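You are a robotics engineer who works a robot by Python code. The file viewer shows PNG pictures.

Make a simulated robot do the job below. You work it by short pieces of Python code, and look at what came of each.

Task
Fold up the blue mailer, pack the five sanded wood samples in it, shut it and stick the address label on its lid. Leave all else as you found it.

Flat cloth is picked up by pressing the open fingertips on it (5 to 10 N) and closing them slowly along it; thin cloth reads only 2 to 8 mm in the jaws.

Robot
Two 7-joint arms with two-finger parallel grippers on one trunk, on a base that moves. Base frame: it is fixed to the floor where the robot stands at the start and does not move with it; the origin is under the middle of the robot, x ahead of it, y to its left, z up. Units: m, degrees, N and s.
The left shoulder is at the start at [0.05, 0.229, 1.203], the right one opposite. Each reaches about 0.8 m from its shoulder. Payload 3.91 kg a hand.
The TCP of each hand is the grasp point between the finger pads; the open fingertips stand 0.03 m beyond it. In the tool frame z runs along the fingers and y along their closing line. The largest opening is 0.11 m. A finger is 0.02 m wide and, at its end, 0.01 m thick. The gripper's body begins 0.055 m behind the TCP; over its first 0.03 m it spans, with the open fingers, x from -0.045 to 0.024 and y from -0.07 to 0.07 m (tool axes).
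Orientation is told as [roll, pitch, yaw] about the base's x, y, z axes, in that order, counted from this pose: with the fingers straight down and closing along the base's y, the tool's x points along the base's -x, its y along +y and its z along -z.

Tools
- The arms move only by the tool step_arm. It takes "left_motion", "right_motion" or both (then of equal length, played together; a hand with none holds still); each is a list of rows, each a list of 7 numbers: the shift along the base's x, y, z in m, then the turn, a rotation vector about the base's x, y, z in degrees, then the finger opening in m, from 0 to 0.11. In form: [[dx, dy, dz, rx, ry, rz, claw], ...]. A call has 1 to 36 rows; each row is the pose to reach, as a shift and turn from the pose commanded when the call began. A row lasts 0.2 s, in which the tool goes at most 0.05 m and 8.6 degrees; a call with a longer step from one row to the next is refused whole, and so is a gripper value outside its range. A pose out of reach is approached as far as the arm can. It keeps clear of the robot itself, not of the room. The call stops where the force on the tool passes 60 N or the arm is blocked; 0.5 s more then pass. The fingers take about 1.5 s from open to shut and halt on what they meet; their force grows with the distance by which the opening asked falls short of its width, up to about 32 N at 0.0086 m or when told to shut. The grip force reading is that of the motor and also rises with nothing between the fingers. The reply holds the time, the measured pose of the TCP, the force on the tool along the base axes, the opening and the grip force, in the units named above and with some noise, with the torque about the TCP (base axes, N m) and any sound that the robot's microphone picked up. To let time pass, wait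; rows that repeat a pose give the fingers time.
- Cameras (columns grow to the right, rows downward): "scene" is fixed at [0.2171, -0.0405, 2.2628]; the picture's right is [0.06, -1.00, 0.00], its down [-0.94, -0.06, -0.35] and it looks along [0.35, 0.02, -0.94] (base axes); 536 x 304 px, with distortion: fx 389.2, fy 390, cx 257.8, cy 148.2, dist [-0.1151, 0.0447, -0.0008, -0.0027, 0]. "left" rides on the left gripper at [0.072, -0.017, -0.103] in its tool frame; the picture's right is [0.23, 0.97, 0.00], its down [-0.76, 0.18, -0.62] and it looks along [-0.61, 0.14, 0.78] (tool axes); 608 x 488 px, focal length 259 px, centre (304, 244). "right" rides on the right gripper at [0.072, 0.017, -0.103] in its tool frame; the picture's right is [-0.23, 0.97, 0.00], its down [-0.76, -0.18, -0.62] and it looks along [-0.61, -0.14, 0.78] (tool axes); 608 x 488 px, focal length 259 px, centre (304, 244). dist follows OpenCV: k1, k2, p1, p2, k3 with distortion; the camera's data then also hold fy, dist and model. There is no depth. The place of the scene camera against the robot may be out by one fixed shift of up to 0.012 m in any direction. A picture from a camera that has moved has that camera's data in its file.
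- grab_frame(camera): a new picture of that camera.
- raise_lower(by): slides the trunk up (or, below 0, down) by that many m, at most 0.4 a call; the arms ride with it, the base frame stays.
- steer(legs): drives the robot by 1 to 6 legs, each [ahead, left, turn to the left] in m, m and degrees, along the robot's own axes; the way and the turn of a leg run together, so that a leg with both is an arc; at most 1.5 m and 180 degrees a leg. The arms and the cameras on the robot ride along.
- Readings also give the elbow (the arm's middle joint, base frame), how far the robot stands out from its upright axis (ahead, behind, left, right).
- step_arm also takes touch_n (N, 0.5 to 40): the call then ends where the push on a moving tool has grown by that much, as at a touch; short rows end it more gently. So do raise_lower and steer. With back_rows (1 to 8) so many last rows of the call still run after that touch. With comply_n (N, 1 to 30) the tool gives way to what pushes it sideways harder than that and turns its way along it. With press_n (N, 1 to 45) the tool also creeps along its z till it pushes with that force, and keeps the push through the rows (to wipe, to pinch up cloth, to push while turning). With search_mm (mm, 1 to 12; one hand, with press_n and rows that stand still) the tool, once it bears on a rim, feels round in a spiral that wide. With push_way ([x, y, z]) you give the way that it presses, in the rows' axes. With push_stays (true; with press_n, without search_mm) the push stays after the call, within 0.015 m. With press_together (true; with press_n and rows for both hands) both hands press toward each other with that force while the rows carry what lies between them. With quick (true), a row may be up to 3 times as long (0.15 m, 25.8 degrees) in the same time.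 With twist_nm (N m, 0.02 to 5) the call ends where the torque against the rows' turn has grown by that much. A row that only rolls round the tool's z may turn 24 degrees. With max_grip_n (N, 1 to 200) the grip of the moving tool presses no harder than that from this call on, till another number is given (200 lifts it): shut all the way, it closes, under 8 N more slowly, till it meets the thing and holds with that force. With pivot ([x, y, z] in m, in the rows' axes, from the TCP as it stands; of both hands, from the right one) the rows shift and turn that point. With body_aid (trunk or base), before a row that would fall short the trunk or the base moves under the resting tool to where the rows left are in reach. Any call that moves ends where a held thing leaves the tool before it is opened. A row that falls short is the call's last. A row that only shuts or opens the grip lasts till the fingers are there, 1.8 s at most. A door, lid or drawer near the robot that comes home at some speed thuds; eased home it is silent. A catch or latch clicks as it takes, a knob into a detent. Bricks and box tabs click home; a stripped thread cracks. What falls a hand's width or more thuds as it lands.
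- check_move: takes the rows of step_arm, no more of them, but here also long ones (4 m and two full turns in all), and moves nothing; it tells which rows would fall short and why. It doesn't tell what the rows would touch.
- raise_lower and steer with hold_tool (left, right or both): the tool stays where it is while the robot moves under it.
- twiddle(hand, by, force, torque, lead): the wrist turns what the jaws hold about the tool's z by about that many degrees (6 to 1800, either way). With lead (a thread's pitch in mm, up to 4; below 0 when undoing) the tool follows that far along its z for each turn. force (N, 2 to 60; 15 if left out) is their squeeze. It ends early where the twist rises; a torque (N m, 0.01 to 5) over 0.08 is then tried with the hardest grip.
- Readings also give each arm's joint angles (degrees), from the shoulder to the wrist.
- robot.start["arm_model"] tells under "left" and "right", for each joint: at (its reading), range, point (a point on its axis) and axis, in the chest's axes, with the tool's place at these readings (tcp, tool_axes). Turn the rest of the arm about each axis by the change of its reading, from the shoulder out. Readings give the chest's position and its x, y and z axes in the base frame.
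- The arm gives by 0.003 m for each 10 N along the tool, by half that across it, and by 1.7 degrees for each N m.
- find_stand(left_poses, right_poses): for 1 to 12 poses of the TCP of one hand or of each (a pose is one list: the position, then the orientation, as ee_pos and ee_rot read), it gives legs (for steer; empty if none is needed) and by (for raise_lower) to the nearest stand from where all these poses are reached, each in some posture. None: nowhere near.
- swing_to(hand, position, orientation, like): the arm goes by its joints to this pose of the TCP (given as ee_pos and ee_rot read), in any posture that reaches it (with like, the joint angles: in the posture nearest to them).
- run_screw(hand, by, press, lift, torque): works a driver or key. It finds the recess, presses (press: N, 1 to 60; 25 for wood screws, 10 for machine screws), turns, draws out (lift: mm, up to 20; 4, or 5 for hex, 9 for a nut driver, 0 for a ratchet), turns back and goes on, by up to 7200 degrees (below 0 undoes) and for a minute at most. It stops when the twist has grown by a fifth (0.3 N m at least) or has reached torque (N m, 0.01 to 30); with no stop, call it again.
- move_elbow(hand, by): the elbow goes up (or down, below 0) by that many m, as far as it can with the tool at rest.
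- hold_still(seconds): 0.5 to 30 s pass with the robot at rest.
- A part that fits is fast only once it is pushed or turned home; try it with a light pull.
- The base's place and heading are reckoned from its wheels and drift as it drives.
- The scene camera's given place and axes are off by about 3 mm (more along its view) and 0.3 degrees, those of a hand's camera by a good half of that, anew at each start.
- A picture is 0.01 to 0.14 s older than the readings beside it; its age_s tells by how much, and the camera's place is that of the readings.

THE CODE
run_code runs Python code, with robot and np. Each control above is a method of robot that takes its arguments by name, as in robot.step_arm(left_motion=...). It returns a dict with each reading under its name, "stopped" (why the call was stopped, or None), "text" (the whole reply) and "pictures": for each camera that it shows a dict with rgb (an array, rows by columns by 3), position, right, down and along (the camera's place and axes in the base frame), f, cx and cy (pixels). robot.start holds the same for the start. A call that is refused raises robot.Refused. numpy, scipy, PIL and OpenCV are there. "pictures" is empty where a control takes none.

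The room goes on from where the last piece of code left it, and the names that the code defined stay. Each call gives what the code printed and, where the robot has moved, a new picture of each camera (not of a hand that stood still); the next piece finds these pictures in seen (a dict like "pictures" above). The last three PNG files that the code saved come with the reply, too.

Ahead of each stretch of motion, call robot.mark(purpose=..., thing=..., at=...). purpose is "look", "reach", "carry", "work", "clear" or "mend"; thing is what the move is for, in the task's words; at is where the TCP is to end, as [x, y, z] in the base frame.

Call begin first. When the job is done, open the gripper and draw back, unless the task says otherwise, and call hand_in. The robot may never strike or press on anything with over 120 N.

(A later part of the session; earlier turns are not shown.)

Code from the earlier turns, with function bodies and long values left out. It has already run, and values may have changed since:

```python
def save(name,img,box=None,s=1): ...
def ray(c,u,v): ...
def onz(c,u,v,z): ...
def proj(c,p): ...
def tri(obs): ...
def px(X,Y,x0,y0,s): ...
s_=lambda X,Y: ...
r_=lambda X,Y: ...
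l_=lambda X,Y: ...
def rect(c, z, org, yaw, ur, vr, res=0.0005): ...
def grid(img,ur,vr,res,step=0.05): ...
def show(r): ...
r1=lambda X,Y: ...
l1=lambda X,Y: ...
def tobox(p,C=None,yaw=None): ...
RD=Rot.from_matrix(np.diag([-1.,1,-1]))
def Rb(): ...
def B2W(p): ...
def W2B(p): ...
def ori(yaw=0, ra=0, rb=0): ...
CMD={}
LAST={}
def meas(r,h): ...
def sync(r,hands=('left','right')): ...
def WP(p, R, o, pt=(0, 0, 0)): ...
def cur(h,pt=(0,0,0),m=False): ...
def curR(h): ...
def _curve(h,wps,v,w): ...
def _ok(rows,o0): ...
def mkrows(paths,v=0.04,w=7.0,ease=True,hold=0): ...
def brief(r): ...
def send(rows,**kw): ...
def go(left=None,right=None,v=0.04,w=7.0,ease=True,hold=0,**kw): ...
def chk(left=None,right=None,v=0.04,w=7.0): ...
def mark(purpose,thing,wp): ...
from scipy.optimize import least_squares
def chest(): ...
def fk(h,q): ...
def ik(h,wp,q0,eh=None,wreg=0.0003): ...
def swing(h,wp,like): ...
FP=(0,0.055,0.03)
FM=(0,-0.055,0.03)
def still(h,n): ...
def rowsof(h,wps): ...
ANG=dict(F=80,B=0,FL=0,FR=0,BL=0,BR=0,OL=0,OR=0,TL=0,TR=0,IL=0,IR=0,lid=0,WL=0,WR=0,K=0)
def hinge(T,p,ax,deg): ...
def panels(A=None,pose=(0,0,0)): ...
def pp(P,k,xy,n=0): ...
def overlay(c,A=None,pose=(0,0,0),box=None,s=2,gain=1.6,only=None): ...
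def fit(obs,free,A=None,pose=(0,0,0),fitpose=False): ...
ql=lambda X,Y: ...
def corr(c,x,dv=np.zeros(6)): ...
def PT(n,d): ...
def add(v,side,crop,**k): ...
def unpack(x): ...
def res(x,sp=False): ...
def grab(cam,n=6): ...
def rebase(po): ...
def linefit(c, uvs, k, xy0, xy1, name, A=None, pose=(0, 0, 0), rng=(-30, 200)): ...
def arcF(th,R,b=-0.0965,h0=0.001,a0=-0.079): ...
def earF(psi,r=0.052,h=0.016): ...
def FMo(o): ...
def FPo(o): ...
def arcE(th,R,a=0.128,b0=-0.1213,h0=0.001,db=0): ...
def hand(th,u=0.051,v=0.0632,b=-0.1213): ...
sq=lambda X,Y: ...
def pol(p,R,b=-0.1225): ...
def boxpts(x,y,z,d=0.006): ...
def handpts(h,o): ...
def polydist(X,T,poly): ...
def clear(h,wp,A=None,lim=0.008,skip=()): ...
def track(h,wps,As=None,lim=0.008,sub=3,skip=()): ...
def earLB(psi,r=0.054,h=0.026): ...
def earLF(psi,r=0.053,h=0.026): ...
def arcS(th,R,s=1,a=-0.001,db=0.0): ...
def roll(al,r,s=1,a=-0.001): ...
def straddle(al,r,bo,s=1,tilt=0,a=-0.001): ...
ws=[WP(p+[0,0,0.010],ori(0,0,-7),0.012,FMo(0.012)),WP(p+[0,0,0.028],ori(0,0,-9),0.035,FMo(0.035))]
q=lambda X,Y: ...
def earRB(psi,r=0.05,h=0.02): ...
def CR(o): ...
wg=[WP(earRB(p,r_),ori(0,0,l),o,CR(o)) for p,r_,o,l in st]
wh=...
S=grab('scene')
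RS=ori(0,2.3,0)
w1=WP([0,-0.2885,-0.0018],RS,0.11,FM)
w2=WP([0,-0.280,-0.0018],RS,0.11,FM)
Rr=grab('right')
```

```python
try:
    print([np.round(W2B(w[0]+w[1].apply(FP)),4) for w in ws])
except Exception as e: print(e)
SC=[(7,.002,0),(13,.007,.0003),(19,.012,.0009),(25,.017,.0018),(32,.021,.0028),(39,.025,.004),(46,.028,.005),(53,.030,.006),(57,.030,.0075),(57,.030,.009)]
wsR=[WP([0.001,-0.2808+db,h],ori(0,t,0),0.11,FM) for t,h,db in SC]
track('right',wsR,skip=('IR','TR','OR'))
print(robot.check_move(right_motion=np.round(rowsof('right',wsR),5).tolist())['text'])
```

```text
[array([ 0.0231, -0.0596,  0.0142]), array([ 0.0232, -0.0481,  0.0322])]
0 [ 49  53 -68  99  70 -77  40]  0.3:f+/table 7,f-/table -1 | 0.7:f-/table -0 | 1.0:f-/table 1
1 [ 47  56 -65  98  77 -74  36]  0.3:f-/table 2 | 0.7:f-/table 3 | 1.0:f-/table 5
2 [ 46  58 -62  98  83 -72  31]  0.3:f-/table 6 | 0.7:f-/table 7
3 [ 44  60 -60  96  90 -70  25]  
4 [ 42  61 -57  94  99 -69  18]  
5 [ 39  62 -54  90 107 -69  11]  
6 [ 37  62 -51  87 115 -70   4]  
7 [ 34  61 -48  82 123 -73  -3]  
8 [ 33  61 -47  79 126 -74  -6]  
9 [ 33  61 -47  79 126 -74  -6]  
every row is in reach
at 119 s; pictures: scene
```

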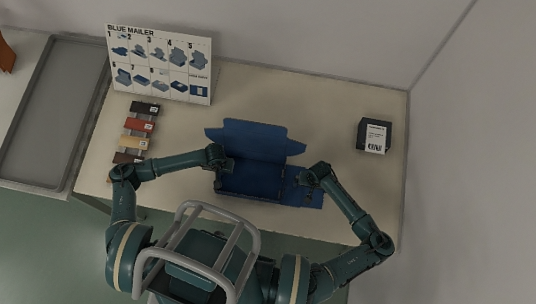

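```python
mark('work','right side flap of the blue mailer',wsR[-1])
r=send({'right':rowsof('right',wsR)},press_n=3.5,push_way=Rb().apply([0,1,0]).tolist())
print(cur('right',FM,True))
Rr=grab('right');save('r.png',overlay(Rr,{'OR':12},s=2),None,1)
```

```text
t=121.7 stopped=None
 L tcp(box mm)=[  0.1 119.6  44.5] rpy=[ 0.4 -0.6 -0.2] F=[-2.7  5.4 23.7] M=[-0.11 -0.04  0.15] open=0.0091 grip=18.6 q=[  55   28  -77   97 -121   89 -114] elb=[-0.13  0.39  0.25]
 R tcp(box mm)=[   3.4 -270.    94. ] rpy=[54.4 -0.1 -0.6] F=[ -0.8 -14.9   4.6] M=[-0.94  0.12  0.07] open=0.1088 grip=2.5 q=[ 34  62 -47  81 124 -73  -4] elb=[-0.28 -0.46  0.28]
  >> right joints allow a turn about the tool's z of: [190.0, -170.0]
[ 0.0035 -0.2776  0.0318]
at 122 s; pictures: scene, right, r.png
```

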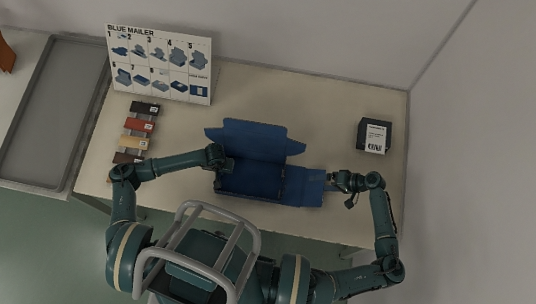

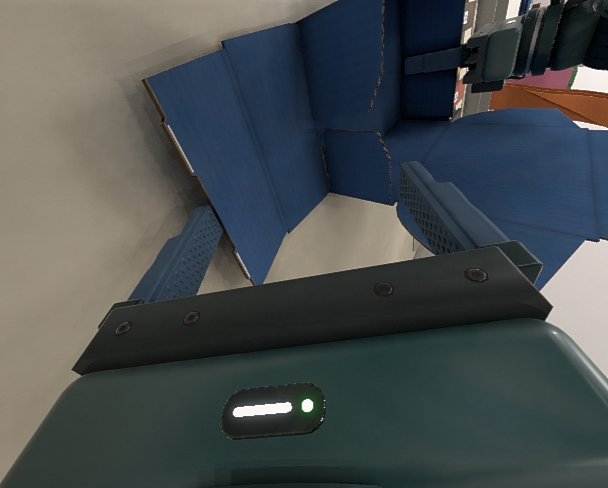

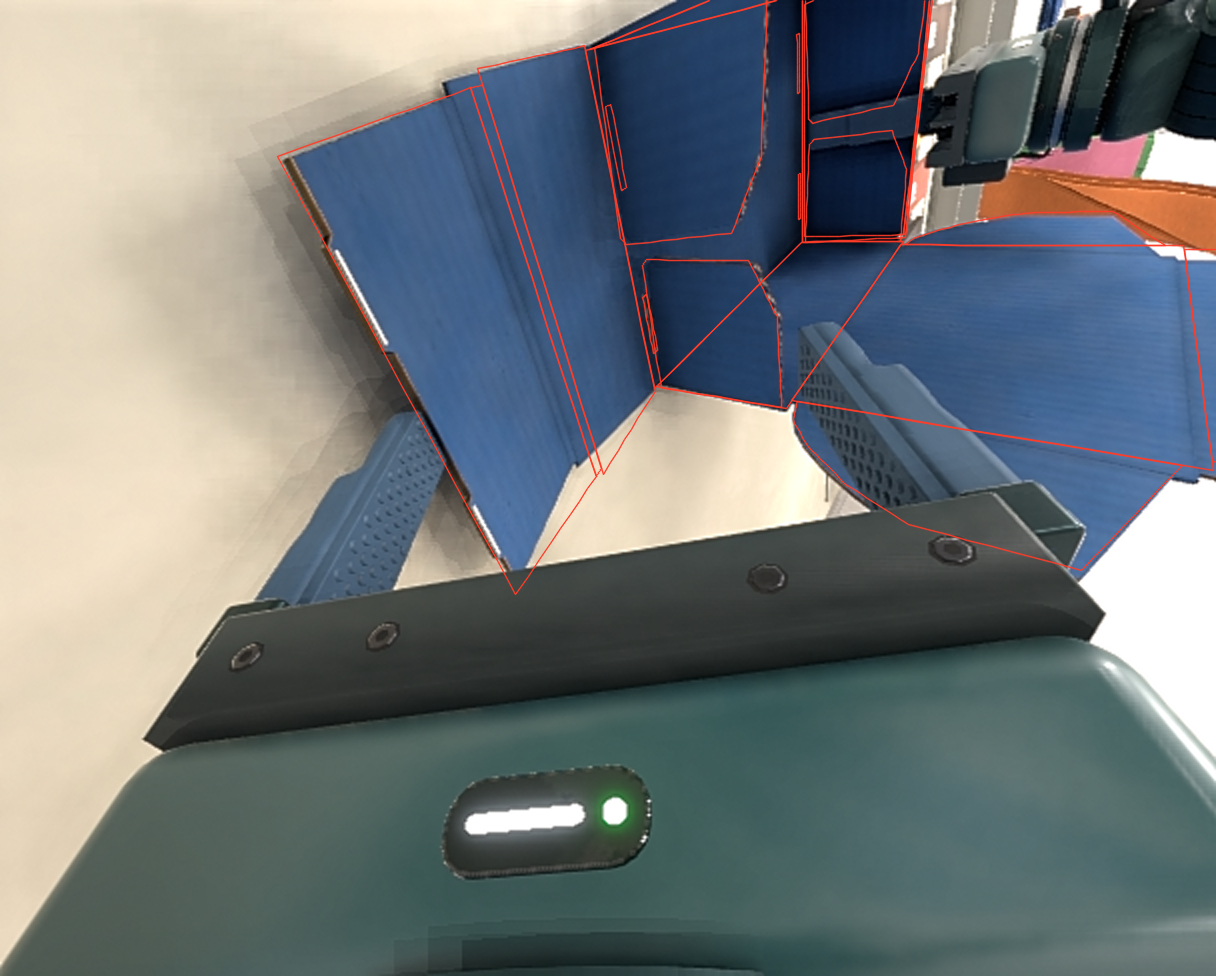

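```python
Rr=grab('right',10)
save('r.png',np.clip(Rr['rgb']*2.0,0,255),(170,160,270,260),10)
P=panels()
# fit
obs=[('OR',(-.0805,-(0.1238+.0787)),(Rr,443/2-.25,81/2-.25)),('OR',(.0805,-(0.1238+.0787)),(Rr,578/2-.25,466/2-.25)),('IR',(-.0735,-0.2843),(Rr,291/2-.25,157/2-.25))]
A,_=fit(obs,['OR','TR','IR'],{'OR':5,'TR':5,'IR':10})
save('r2.png',overlay(Rr,A,s=2),None,1)
P=panels(A);e=pp(P,'IR',(0.003,-0.2843))[0];print('edge',e)
p,R=meas(LAST['r'],'right');print('edge in tool',R.inv().apply(B2W(e)-p))
for pt in [(0.01,-0.0544,0.03),(-0.01,-0.0544,0.03),(0.01,-0.0644,0.03)]:
    print(pt,proj(Rr,p+R.apply(pt)))
```

```text
{'OR': 0.8, 'TR': -167.8, 'IR': 180.0} [0 0 0] res [-0.2 -0.1 -0.3  2.  -0.6 -1.8]
edge [ 0.003  -0.2694  0.0179]
edge in tool [ 0.0006 -0.0615  0.0448]
(0.01, -0.0544, 0.03) [[212.3198 206.009 ]]
(-0.01, -0.0544, 0.03) [[226.1063 232.5608]]
(0.01, -0.0644, 0.03) [[196.9095 209.3476]]
at 122 s; pictures: r.png, r2.png
```

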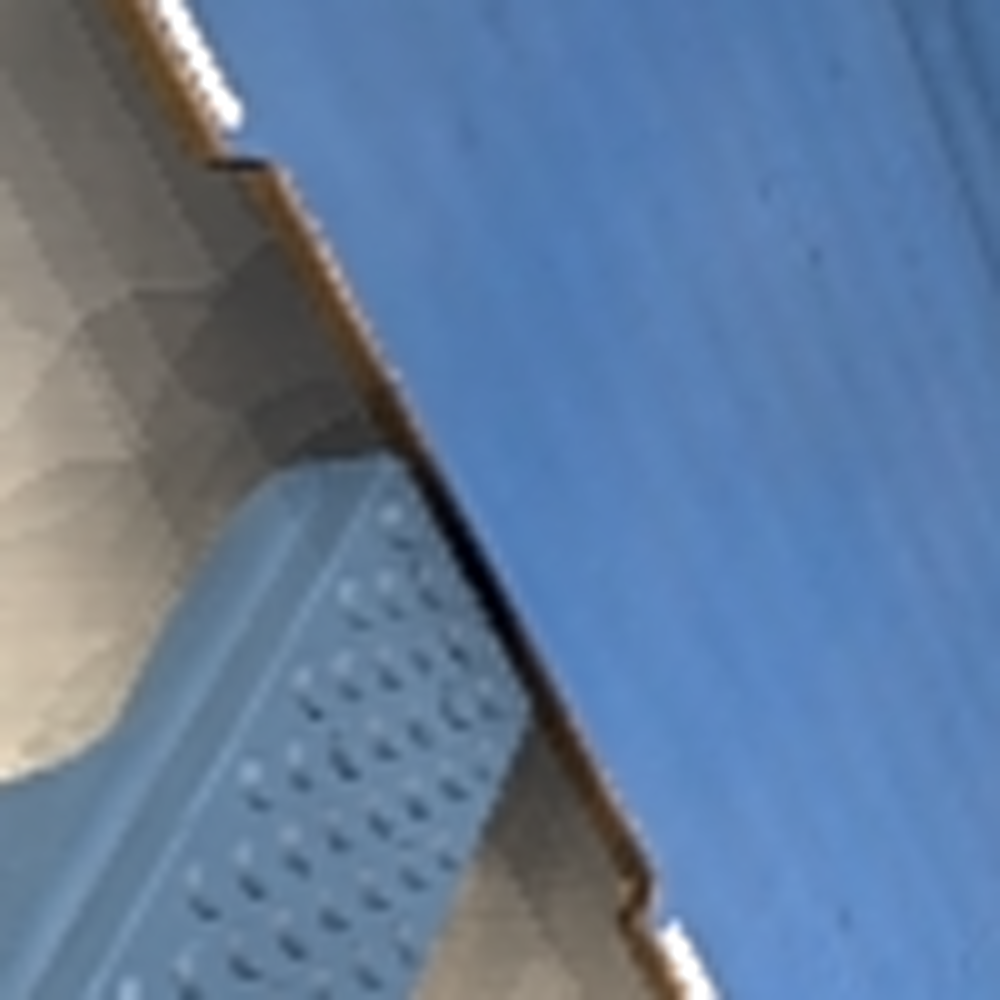

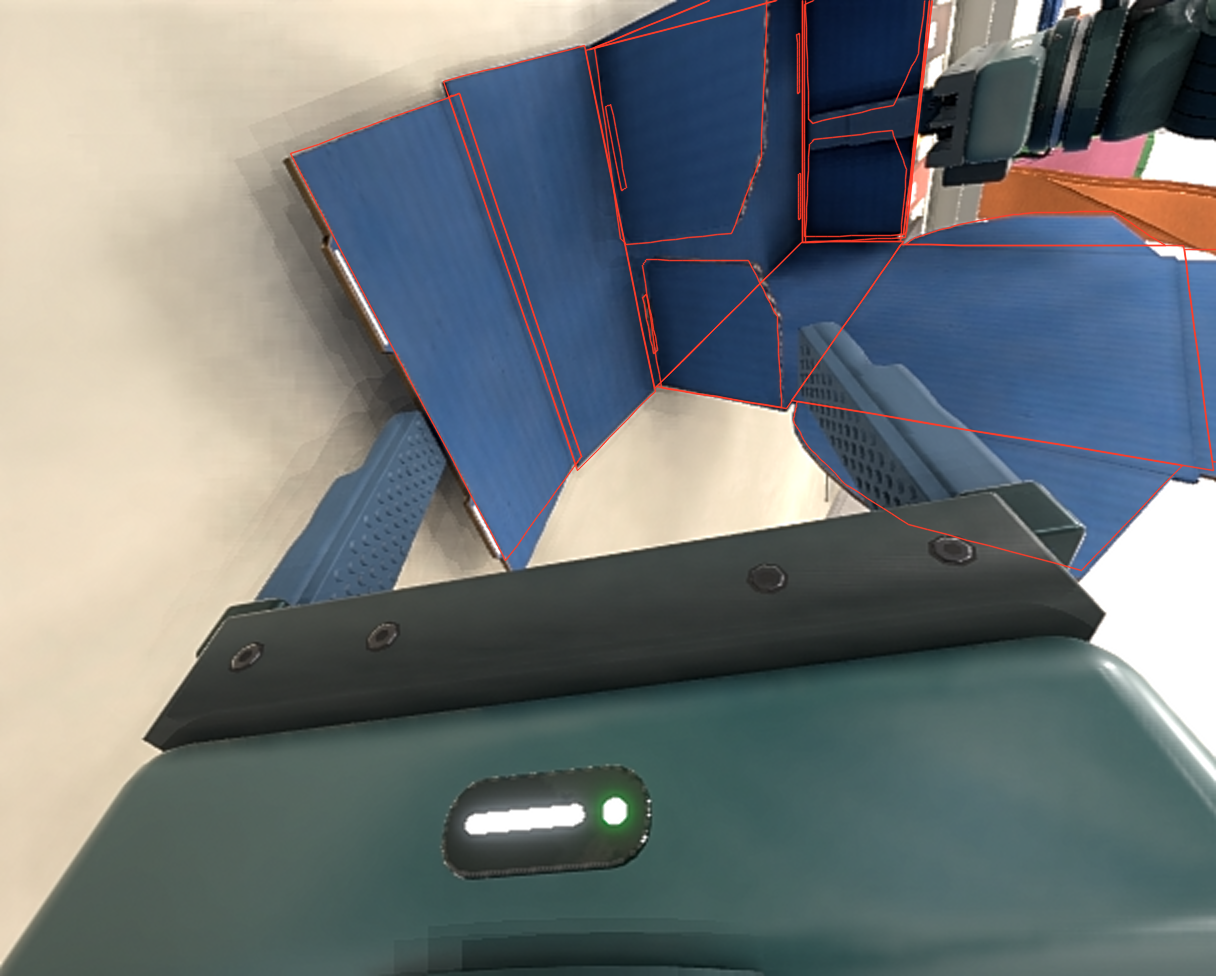

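```python
CMD['right']=[wsR[-1][0].copy(),wsR[-1][1],0.11]
def edgeT(phi,r): 
    t=np.radians(phi);return np.array([0.001,-0.2058-r*np.cos(t),0.0015+r*np.sin(t)])
wu=[WP(edgeT(p,r_),ori(0,t,0),0.11,FM) for p,r_,t in [(30,.0725,62),(38,.073,68),(46,.073,74),(54,.072,80),(60,.068,84),(60,.060,85)]]
track('right',wu,skip=('IR','TR'))
r=chk(None,wu,v=0.008,w=5)
q=np.array(LAST['r']['right_joint angles'],float)
for w_ in wu: q,_,_=ik('right',w_,q)
print(np.round(W2B(fk('right',q)[2]),3))
```

```text
0 [ 32  60 -45  77 131 -77  -9]  
1 [ 31  59 -43  74 136 -80 -12]  
2 [ 29  57 -42  71 140 -83 -14]  
3 [ 28  55 -40  68 144 -86 -16]  
4 [ 28  53 -40  66 146 -88 -18]  
5 [ 28  52 -40  64 147 -88 -19]  
8 rows: every row is in reach
[[-0.382 -0.131  0.405]
 [-0.383 -0.195  0.405]
 [-0.358 -0.269  0.354]
 [-0.28  -0.432  0.233]
 [-0.192 -0.45   0.193]
 [ 0.001 -0.45   0.127]
 [ 0.001 -0.395  0.123]]
at 122 s; pictures: scene
```

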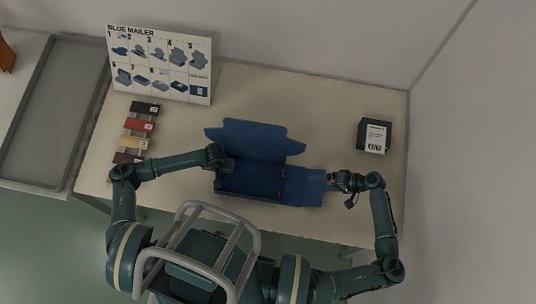

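```python
mark('work','right side flap of the blue mailer',wu[-2])
r=go(None,wu[:-1],v=0.008,w=5)
print(cur('right',FM,True))
Rr=grab('right');save('r.png',overlay(Rr,{'OR':0,'TR':30,'IR':30},s=2),None,1)
```

```text
t=123.6 stopped=None
 L tcp(box mm)=[  0.1 119.6  44.4] rpy=[ 0.4 -0.6 -0.2] F=[-3.   5.  23.4] M=[-0.13 -0.04  0.15] open=0.0091 grip=18.7 q=[  55   28  -77   97 -121   90 -114] elb=[-0.13  0.39  0.25]
 R tcp(box mm)=[   2.4 -258.8  118.7] rpy=[83.6  0.   0.1] F=[ 0.4 -2.4 -0.5] M=[-0.1  -0.02  0.02] open=0.1103 grip=0.0 q=[ 27  53 -39  67 146 -87 -17] elb=[-0.28 -0.43  0.23]
  >> right joints allow a turn about the tool's z of: [200.0, -170.0]
[ 0.0024 -0.2351  0.0607]
at 124 s; pictures: scene, right, r.png
```

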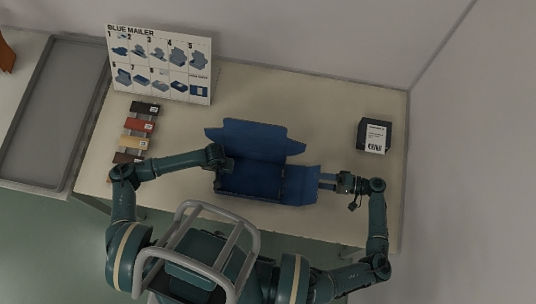

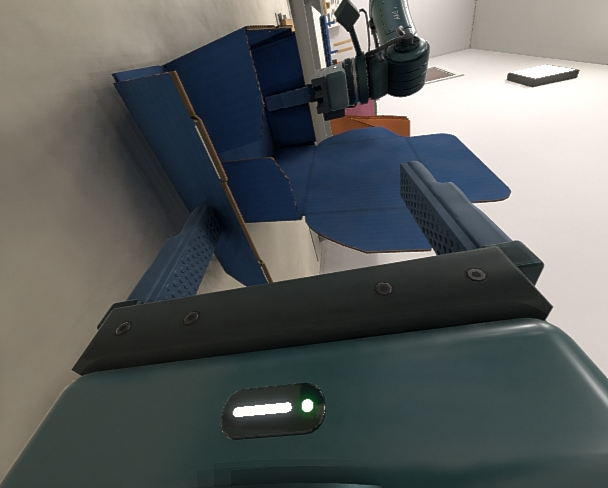

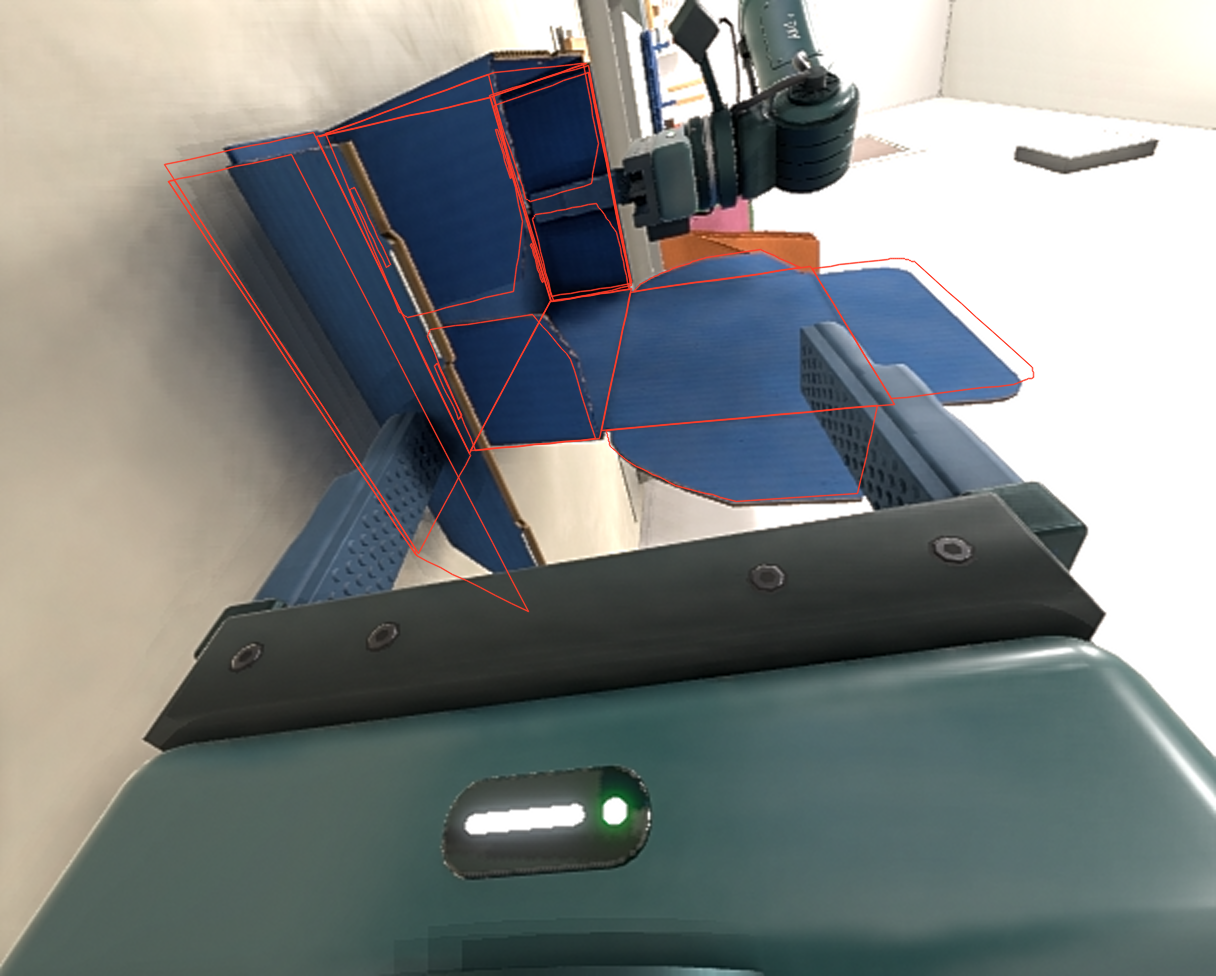

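```python
sync(LAST['r'],['right'])
def fitside(obs,x0,s=-1):
    n='R' if s<0 else 'L'
    def f(x):
        P=panels({'O'+n:x[0],'T'+n:x[1]/2,'I'+n:x[1]/2})
        return np.concatenate([proj(c,B2W(pp(P,k,xy,nn)))[0]-[u,v] for k,xy,nn,(c,u,v) in obs])
    s_=least_squares(f,x0);print(np.round(s_.x,1),np.round(s_.fun,1));return {'O'+n:s_.x[0],'T'+n:s_.x[1]/2,'I'+n:s_.x[1]/2}
A=fitside([('OR',(-.0805,-0.2025),0,(Rr,226/2,149/2)),('IR',(-.0735,-0.2843),0,(Rr,346/2,143/2))],[10,40])
save('r2.png',overlay(Rr,A,s=2),None,1)
P=panels(A);T=P['IR'][0];print('FM in panel',(cur('right',FM,True)-T[:3,3])@T[:3,:3])
wv=[WP(arcS(t,R,-1),ori(0,ti,0),o,FMo(o)) for t,R,ti,o in [(37,.128,72,.11),(48,.130,58,.11),(61,.132,44,.10),(76,.134,33,.08),(93,.135,25,.055)]]
As=[{'OR':o,'TR':t/2,'IR':t/2} for o,t in [(22,33),(35,28),(50,24),(66,22),(84,20)]]
track('right',wv,As)
r=chk(None,wv,v=0.018)
```

```text
[14.5 38.8] [-0.7 -2.2 -0.9 -3.2]
FM in panel [ 0.0024 -0.2555 -0.0024]
0 [ 29  59 -41  81 138 -76  -7]  0.7:f-/IR 1 | 1.0:f-/IR 0
1 [ 36  62 -45  94 124 -70  10]  0.3:f-/IR 0 | 0.7:f-/IR 0 | 1.0:f-/IR 0
2 [ 45  59 -50 103 107 -71  29]  0.3:f-/IR 0 | 0.7:f-/IR 0 | 1.0:f-/IR 0
3 [ 53  53 -55 108  94 -76  44]  0.3:f-/IR 0 | 0.7:f-/IR 0 | 1.0:f-/IR 0
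4 [ 58  46 -60 109  85 -82  54]  0.3:f-/IR 0 | 0.7:f-/IR 0 | 1.0:f-/IR 0
11 rows: every row is in reach
at 124 s; pictures: scene, r2.png
```

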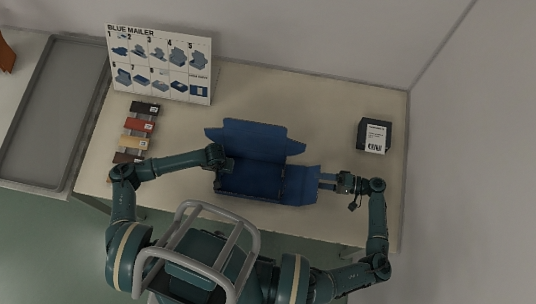

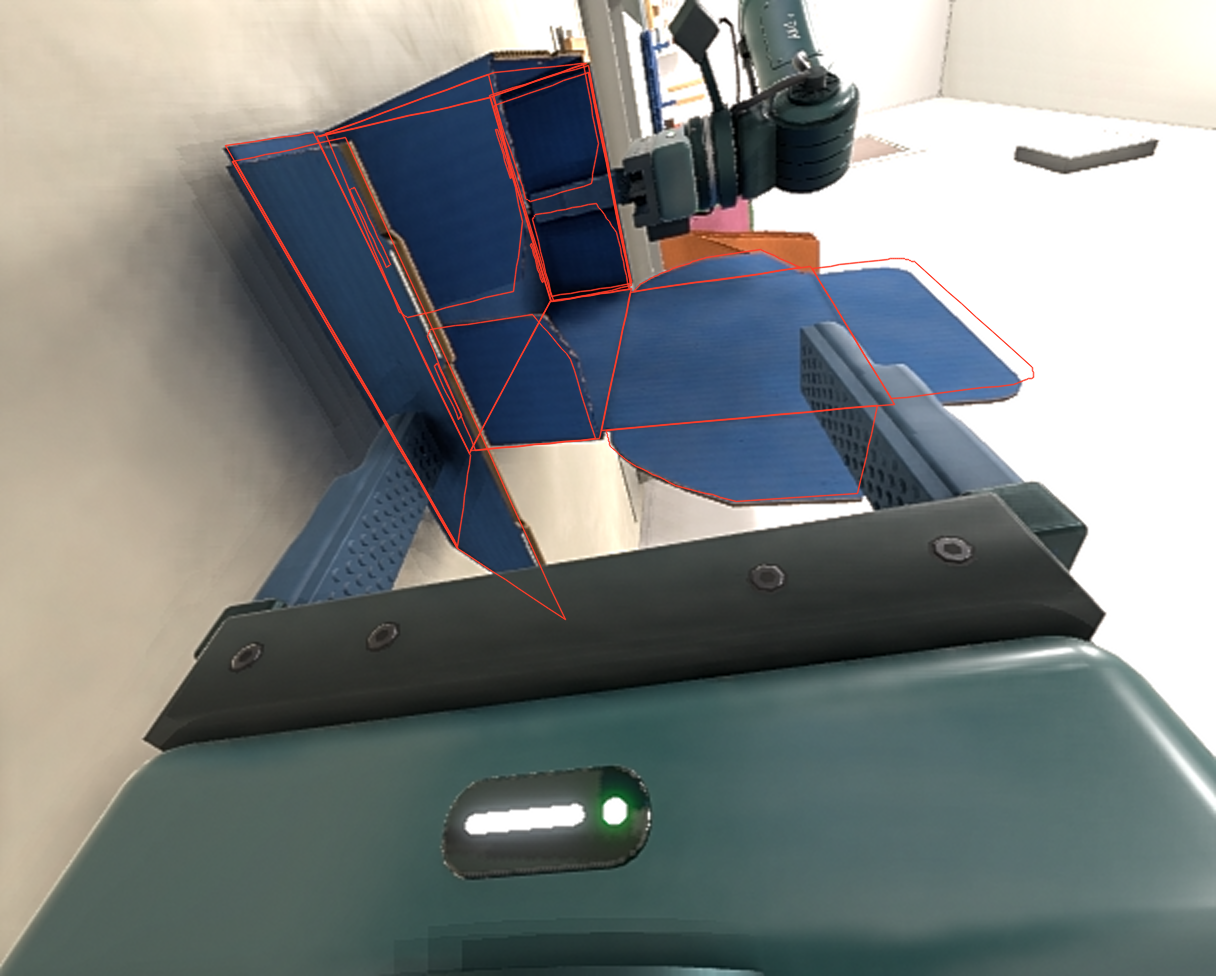

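```python
wv=[WP(arcS(t,R,-1,a=0.0),ori(0,ti,0),o,FMo(o)) for t,R,ti,o in [(37,.128,72,.11),(48,.130,58,.11),(61,.131,44,.10),(76,.132,33,.08),(93,.133,25,.055)]]
mark('work','right side wall of the blue mailer',wv[-1])
r=go(None,wv,v=0.016,w=6)
print(cur('right',FMo(0.055),True))
Rr=grab('right');save('r.png',overlay(Rr,{'OR':86,'TR':9,'IR':9,'FR':90},s=2),None,1)
L=grab('left');save('l.png',overlay(L,{'OR':86,'TR':9,'IR':9,'FR':90},s=2),None,1)
```

```text
t=126.5 stopped=None
 L tcp(box mm)=[  0.2 119.5  44.2] rpy=[ 0.4 -0.6 -0.2] F=[-2.5  4.9 25. ] M=[-0.04 -0.08  0.12] open=0.0091 grip=18.6 q=[  55   28  -77   97 -121   90 -114] elb=[-0.14  0.39  0.25]
 R tcp(box mm)=[   1.  -104.8  171.5] rpy=[25.   0.1 -0.1] F=[-0.  -0.8 -0.4] M=[-0.07  0.07  0.  ] open=0.0545 grip=0.2 q=[ 59  47 -62 109  86 -80  54] elb=[-0.19 -0.42  0.3 ]
  >> right joints allow a turn about the tool's z of: [120.0, -220.0]
[ 0.0009 -0.1171  0.1327]
at 126 s; pictures: scene, right, r.png, l.png
```

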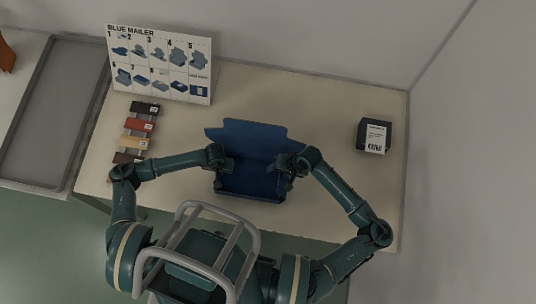

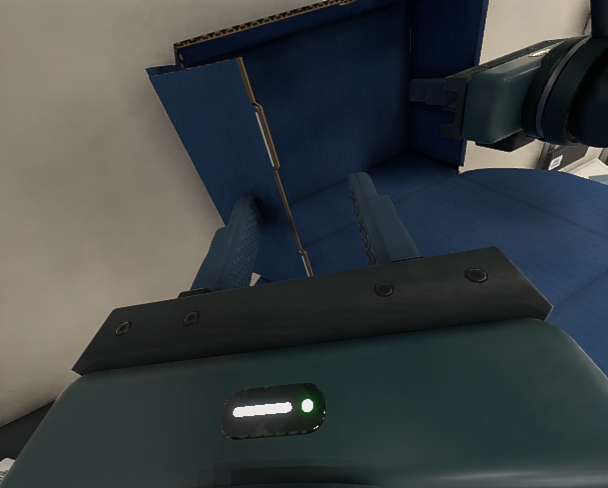

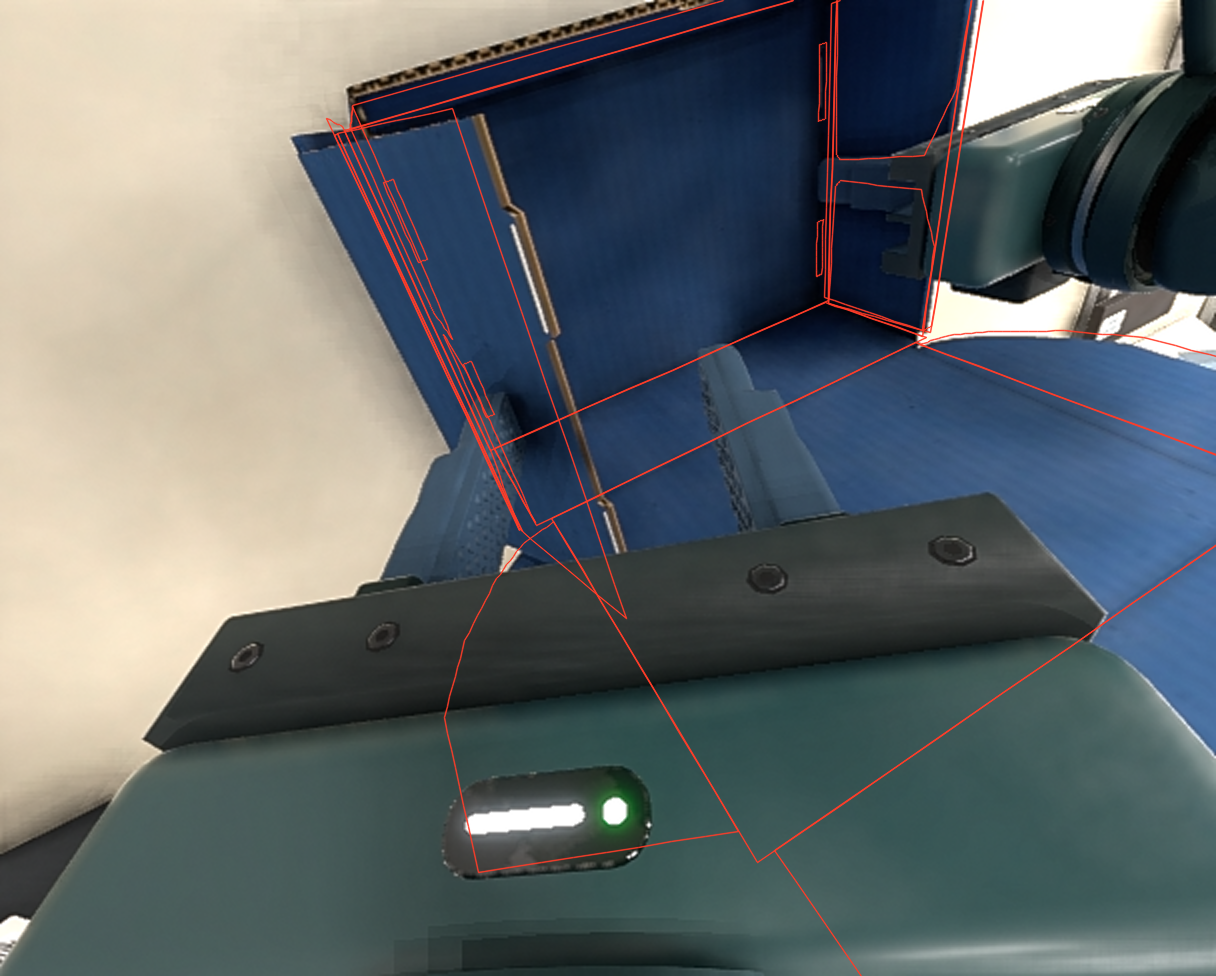

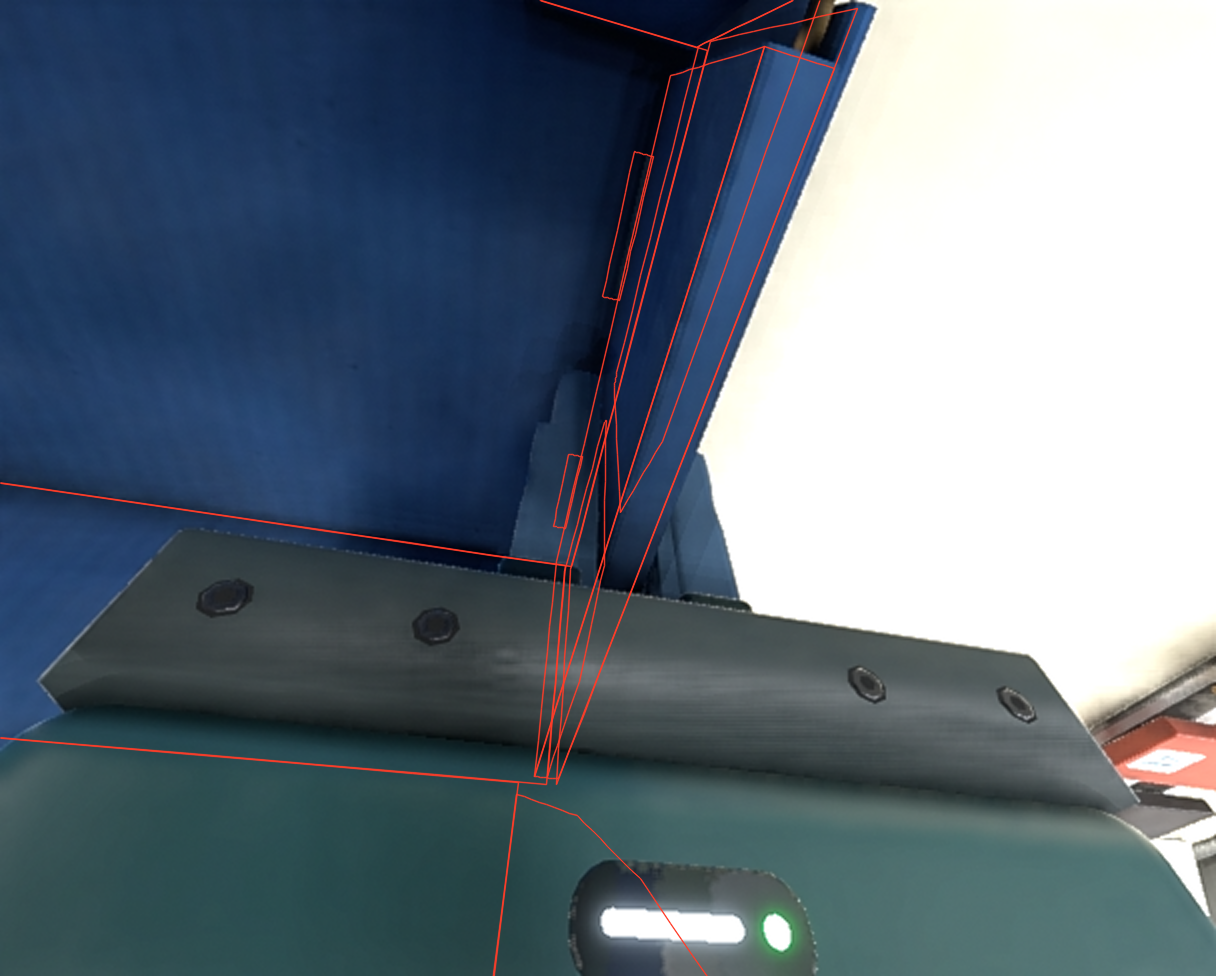

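```python
ANG['FR']=90
A=fitside([('OR',(-.0805,-0.2025),-0.001,(Rr,292/2,136/2)),('IR',(-.0735,-0.2843),0,(Rr,481/2,116/2))],[80,30])
P=panels(A);T=P['IR'][0];print('FM in panel',(cur('right',FMo(0.055),True)-T[:3,3])@T[:3,:3])
A2,_=fit([('F',(-0.079-0.0782,-0.1213),(Rr,350/2,96/2))],['F'],A)
save('r2.png',overlay(Rr,A2,s=2),None,1)
RL=[(25,.054,25,.046),(40,.054,25,.036),(56,.054,25,.022),(70,.054,22,.008),(80,.054,14,.004),(86,.053,4,.004)]
wr=[WP(roll(al,r_,-1,a=0),ori(0,ti,0),o,FMo(o)) for al,r_,ti,o in RL]
As=[{'OR':88,'TR':al/2,'IR':al/2} for al,_,_,_ in RL]
track('right',wr,As)
r=chk(None,wr,v=0.012)
```

```text
[79.2 37.2] [-1.4 -4.  -2.1 -7.6]
FM in panel [ 0.0009 -0.2606 -0.0027]
{'F': 86.7} [0 0 0] res [-0.7  0.3]
0 [ 60  45 -63 109  86 -80  56]  1.0:f-/IR 1
1 [ 59  44 -64 108  84 -79  56]  0.3:f-/IR 0 | 0.7:f-/IR 0 | 1.0:f-/IR 0
2 [ 58  43 -65 107  82 -78  56]  0.3:f-/IR 0 | 0.7:f-/IR 0 | 1.0:f+/IR 4,f-/IR 1
3 [ 58  41 -67 106  79 -79  57]  0.3:f+/IR 1,f-/IR 1 | 0.7:f+/IR 0,f-/IR 1 | 1.0:f+/IR 2,f-/IR 2
4 [ 61  37 -71 105  75 -84  62]  0.3:f+/IR 2,f-/IR 2 | 0.7:f+/IR 2,f-/IR 2 | 1.0:f+/IR 1,f-/IR 2
5 [ 64  32 -75 103  71 -92  67]  0.3:f+/IR 2,f-/IR 2 | 0.7:f+/IR 2,f-/IR 2 | 1.0:f+/IR 2,f-/IR 1
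9 rows: every row is in reach
at 126 s; pictures: scene, r2.png
```

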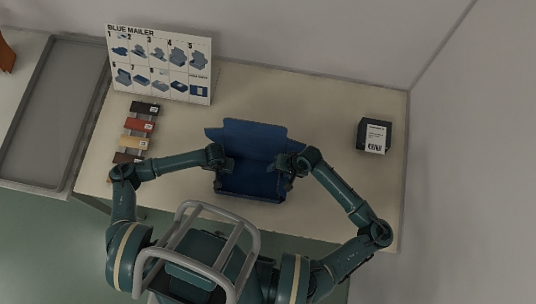

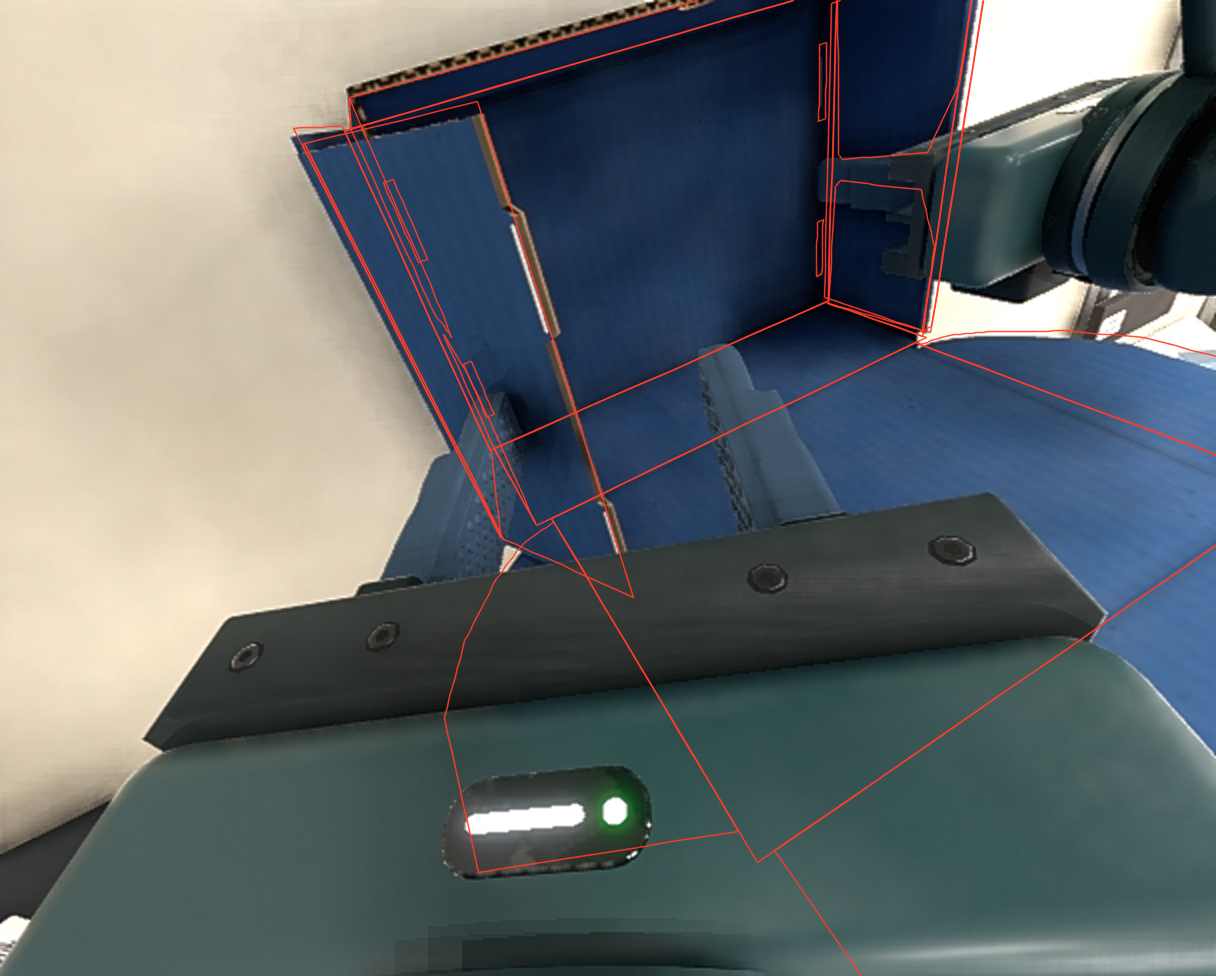

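```python
RL=[(28,.053,25,.050),(43,.053,25,.046),(58,.053,25,.040),(70,.053,25,.030),(76,.053,25,.014),(80,.053,22,.004),(84,.053,12,.004),(87,.053,3,.004)]
wr=[WP(roll(al,r_,-1,a=0),ori(0,ti,0),o,FMo(o)) for al,r_,ti,o in RL]
As=[{'OR':88,'TR':al/2,'IR':al/2} for al,_,_,_ in RL]
track('right',wr,As)
mark('work','right inner wall of the blue mailer',wr[-1])
r=go(None,wr,v=0.011,w=6)
print(cur('right',FMo(0.004),True))
Rr=grab('right');save('r.png',overlay(Rr,{'OR':89,'TR':44,'IR':44},s=2),None,1)
```

```text
0 [ 60  44 -63 109  85 -80  56]  1.0:f-/IR 1
1 [ 61  43 -66 108  84 -78  57]  0.3:f-/IR 0 | 0.7:f-/IR 0 | 1.0:f-/IR 0
2 [ 60  42 -68 107  83 -76  58]  0.3:f-/IR 0 | 0.7:f-/IR 0 | 1.0:f-/IR 1
3 [ 59  42 -67 107  82 -76  57]  0.3:f-/IR 1 | 0.7:f-/IR 1 | 1.0:f-/IR 1
4 [ 58  42 -68 106  81 -75  56]  0.3:f+/IR 5,f-/IR 1 | 0.7:f+/IR 0,f-/IR 0 | 1.0:f+/IR 0,f-/IR 0
5 [ 59  42 -69 106  79 -76  57]  0.3:f+/IR 0,f-/IR 0 | 0.7:f+/IR 0,f-/IR 0 | 1.0:f+/IR 0,f-/IR 0
6 [ 63  36 -73 105  74 -84  63]  0.3:f+/IR 0,f-/IR 1 | 0.7:f+/IR 0,f-/IR 1 | 1.0:f+/IR 1,f-/IR 1
7 [ 66  31 -77 103  71 -91  67]  0.3:f+/IR 1,f-/IR 2 | 0.7:f+/IR 2,f-/IR 2 | 1.0:f+/IR 2,f-/IR 1
t=129.0 stopped=None
 L tcp(box mm)=[  0.2 119.5  44.2] rpy=[ 0.4 -0.6 -0.2] F=[-2.1  5.1 23.9] M=[-0.06 -0.06  0.16] open=0.0091 grip=19.1 q=[  55   28  -77   97 -121   90 -114] elb=[-0.13  0.39  0.25]
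 R tcp(box mm)=[  0.5 -66.6 117.5] rpy=[ 3.  -0.3 -0.3] F=[ 0.7 -0.3  3.5] M=[-0.02  0.01 -0.01] open=0.0033 grip=0.1 q=[ 64  31 -76 103  70 -92  67] elb=[-0.14 -0.34  0.29]
  >> right joints allow a turn about the tool's z of: [120.0, -240.0]
[ 0.0007 -0.067   0.0874]
at 129 s; pictures: scene, right, r.png
```

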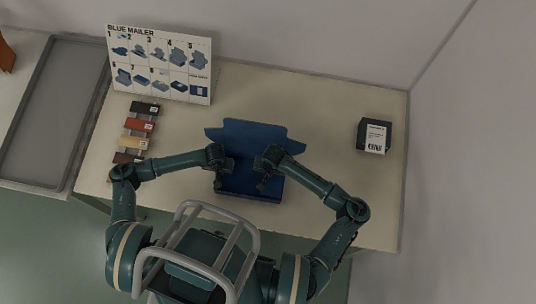

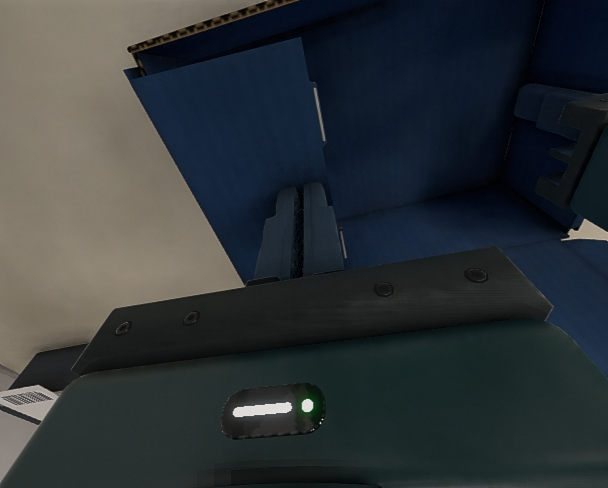

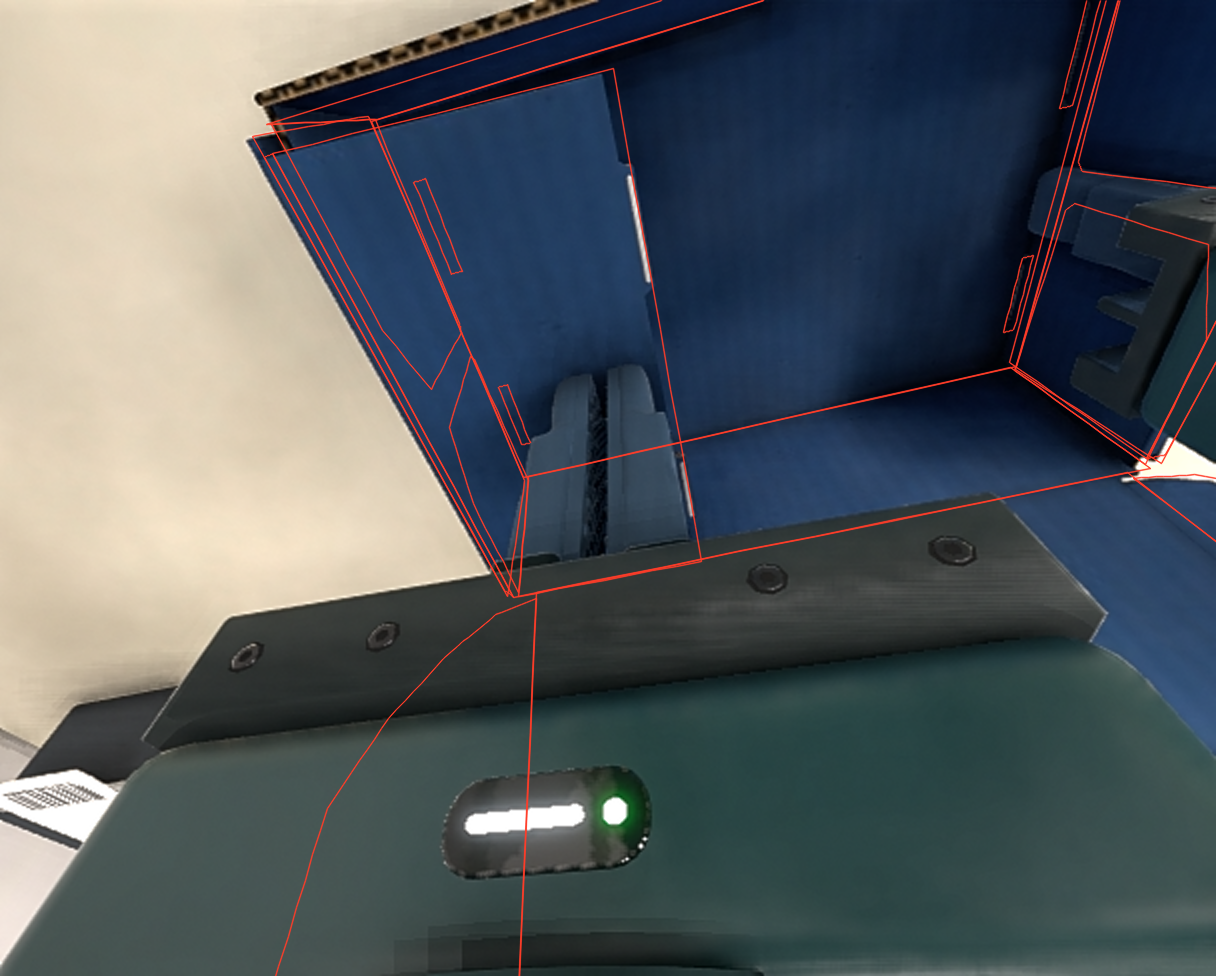

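```python
ho=[WP([0,-0.0623,0.0888],ori(0,-3,0),0.004,FPo(0.004))]
for o in (0.014,0.024,0.034,0.044,0.054,0.064,0.074,0.083):
    ho.append(WP([0,-0.0618,0.0888],ori(0,-3,0),o,FPo(o)))
st=[straddle(98,.060,.142,-1,2,a=0)]
print([np.round(W2B(w[0]+w[1].apply(FMo(w[2]))),4) for w in ho[-1:]+st],[np.round(W2B(w[0]+w[1].apply(FPo(w[2]))),4) for w in ho[-1:]+st], st[0][2], (Rb().inv()*st[0][1]*RD.inv()).as_euler('xyz',degrees=True))
mark('work','right inner wall of the blue mailer',st[-1])
r=send({'right':rowsof('right',ho+st)})
Rr=grab('right');save('r.png',overlay(Rr,{'OR':89,'TR':49,'IR':49},s=2),None,1)
```

```text
[array([-0.    , -0.1447,  0.0931]), array([ 0.    , -0.1419,  0.0799])] [array([-0.    , -0.0618,  0.0888]), array([ 0.    , -0.0592,  0.077 ])] 0.08277809238521261 [-2.  0.  0.]
t=131.3 stopped=None
 L tcp(box mm)=[  0.2 119.4  44.2] rpy=[ 0.4 -0.6 -0.2] F=[-2.5  4.8 23.6] M=[-0.06 -0.05  0.12] open=0.0091 grip=19.0 q=[  56   28  -77   97 -121   90 -114] elb=[-0.13  0.39  0.25]
 R tcp(box mm)=[  0.  -99.6 108.7] rpy=[-1.9 -0.5 -0.2] F=[0.8 0.6 1.2] M=[ 0.07  0.01 -0.06] open=0.0831 grip=0.2 q=[ 65  35 -78 104  68 -93  66] elb=[-0.14 -0.36  0.29]
  >> right joints allow a turn about the tool's z of: [120.0, -240.0]
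at 131 s; pictures: scene, right, r.png
```

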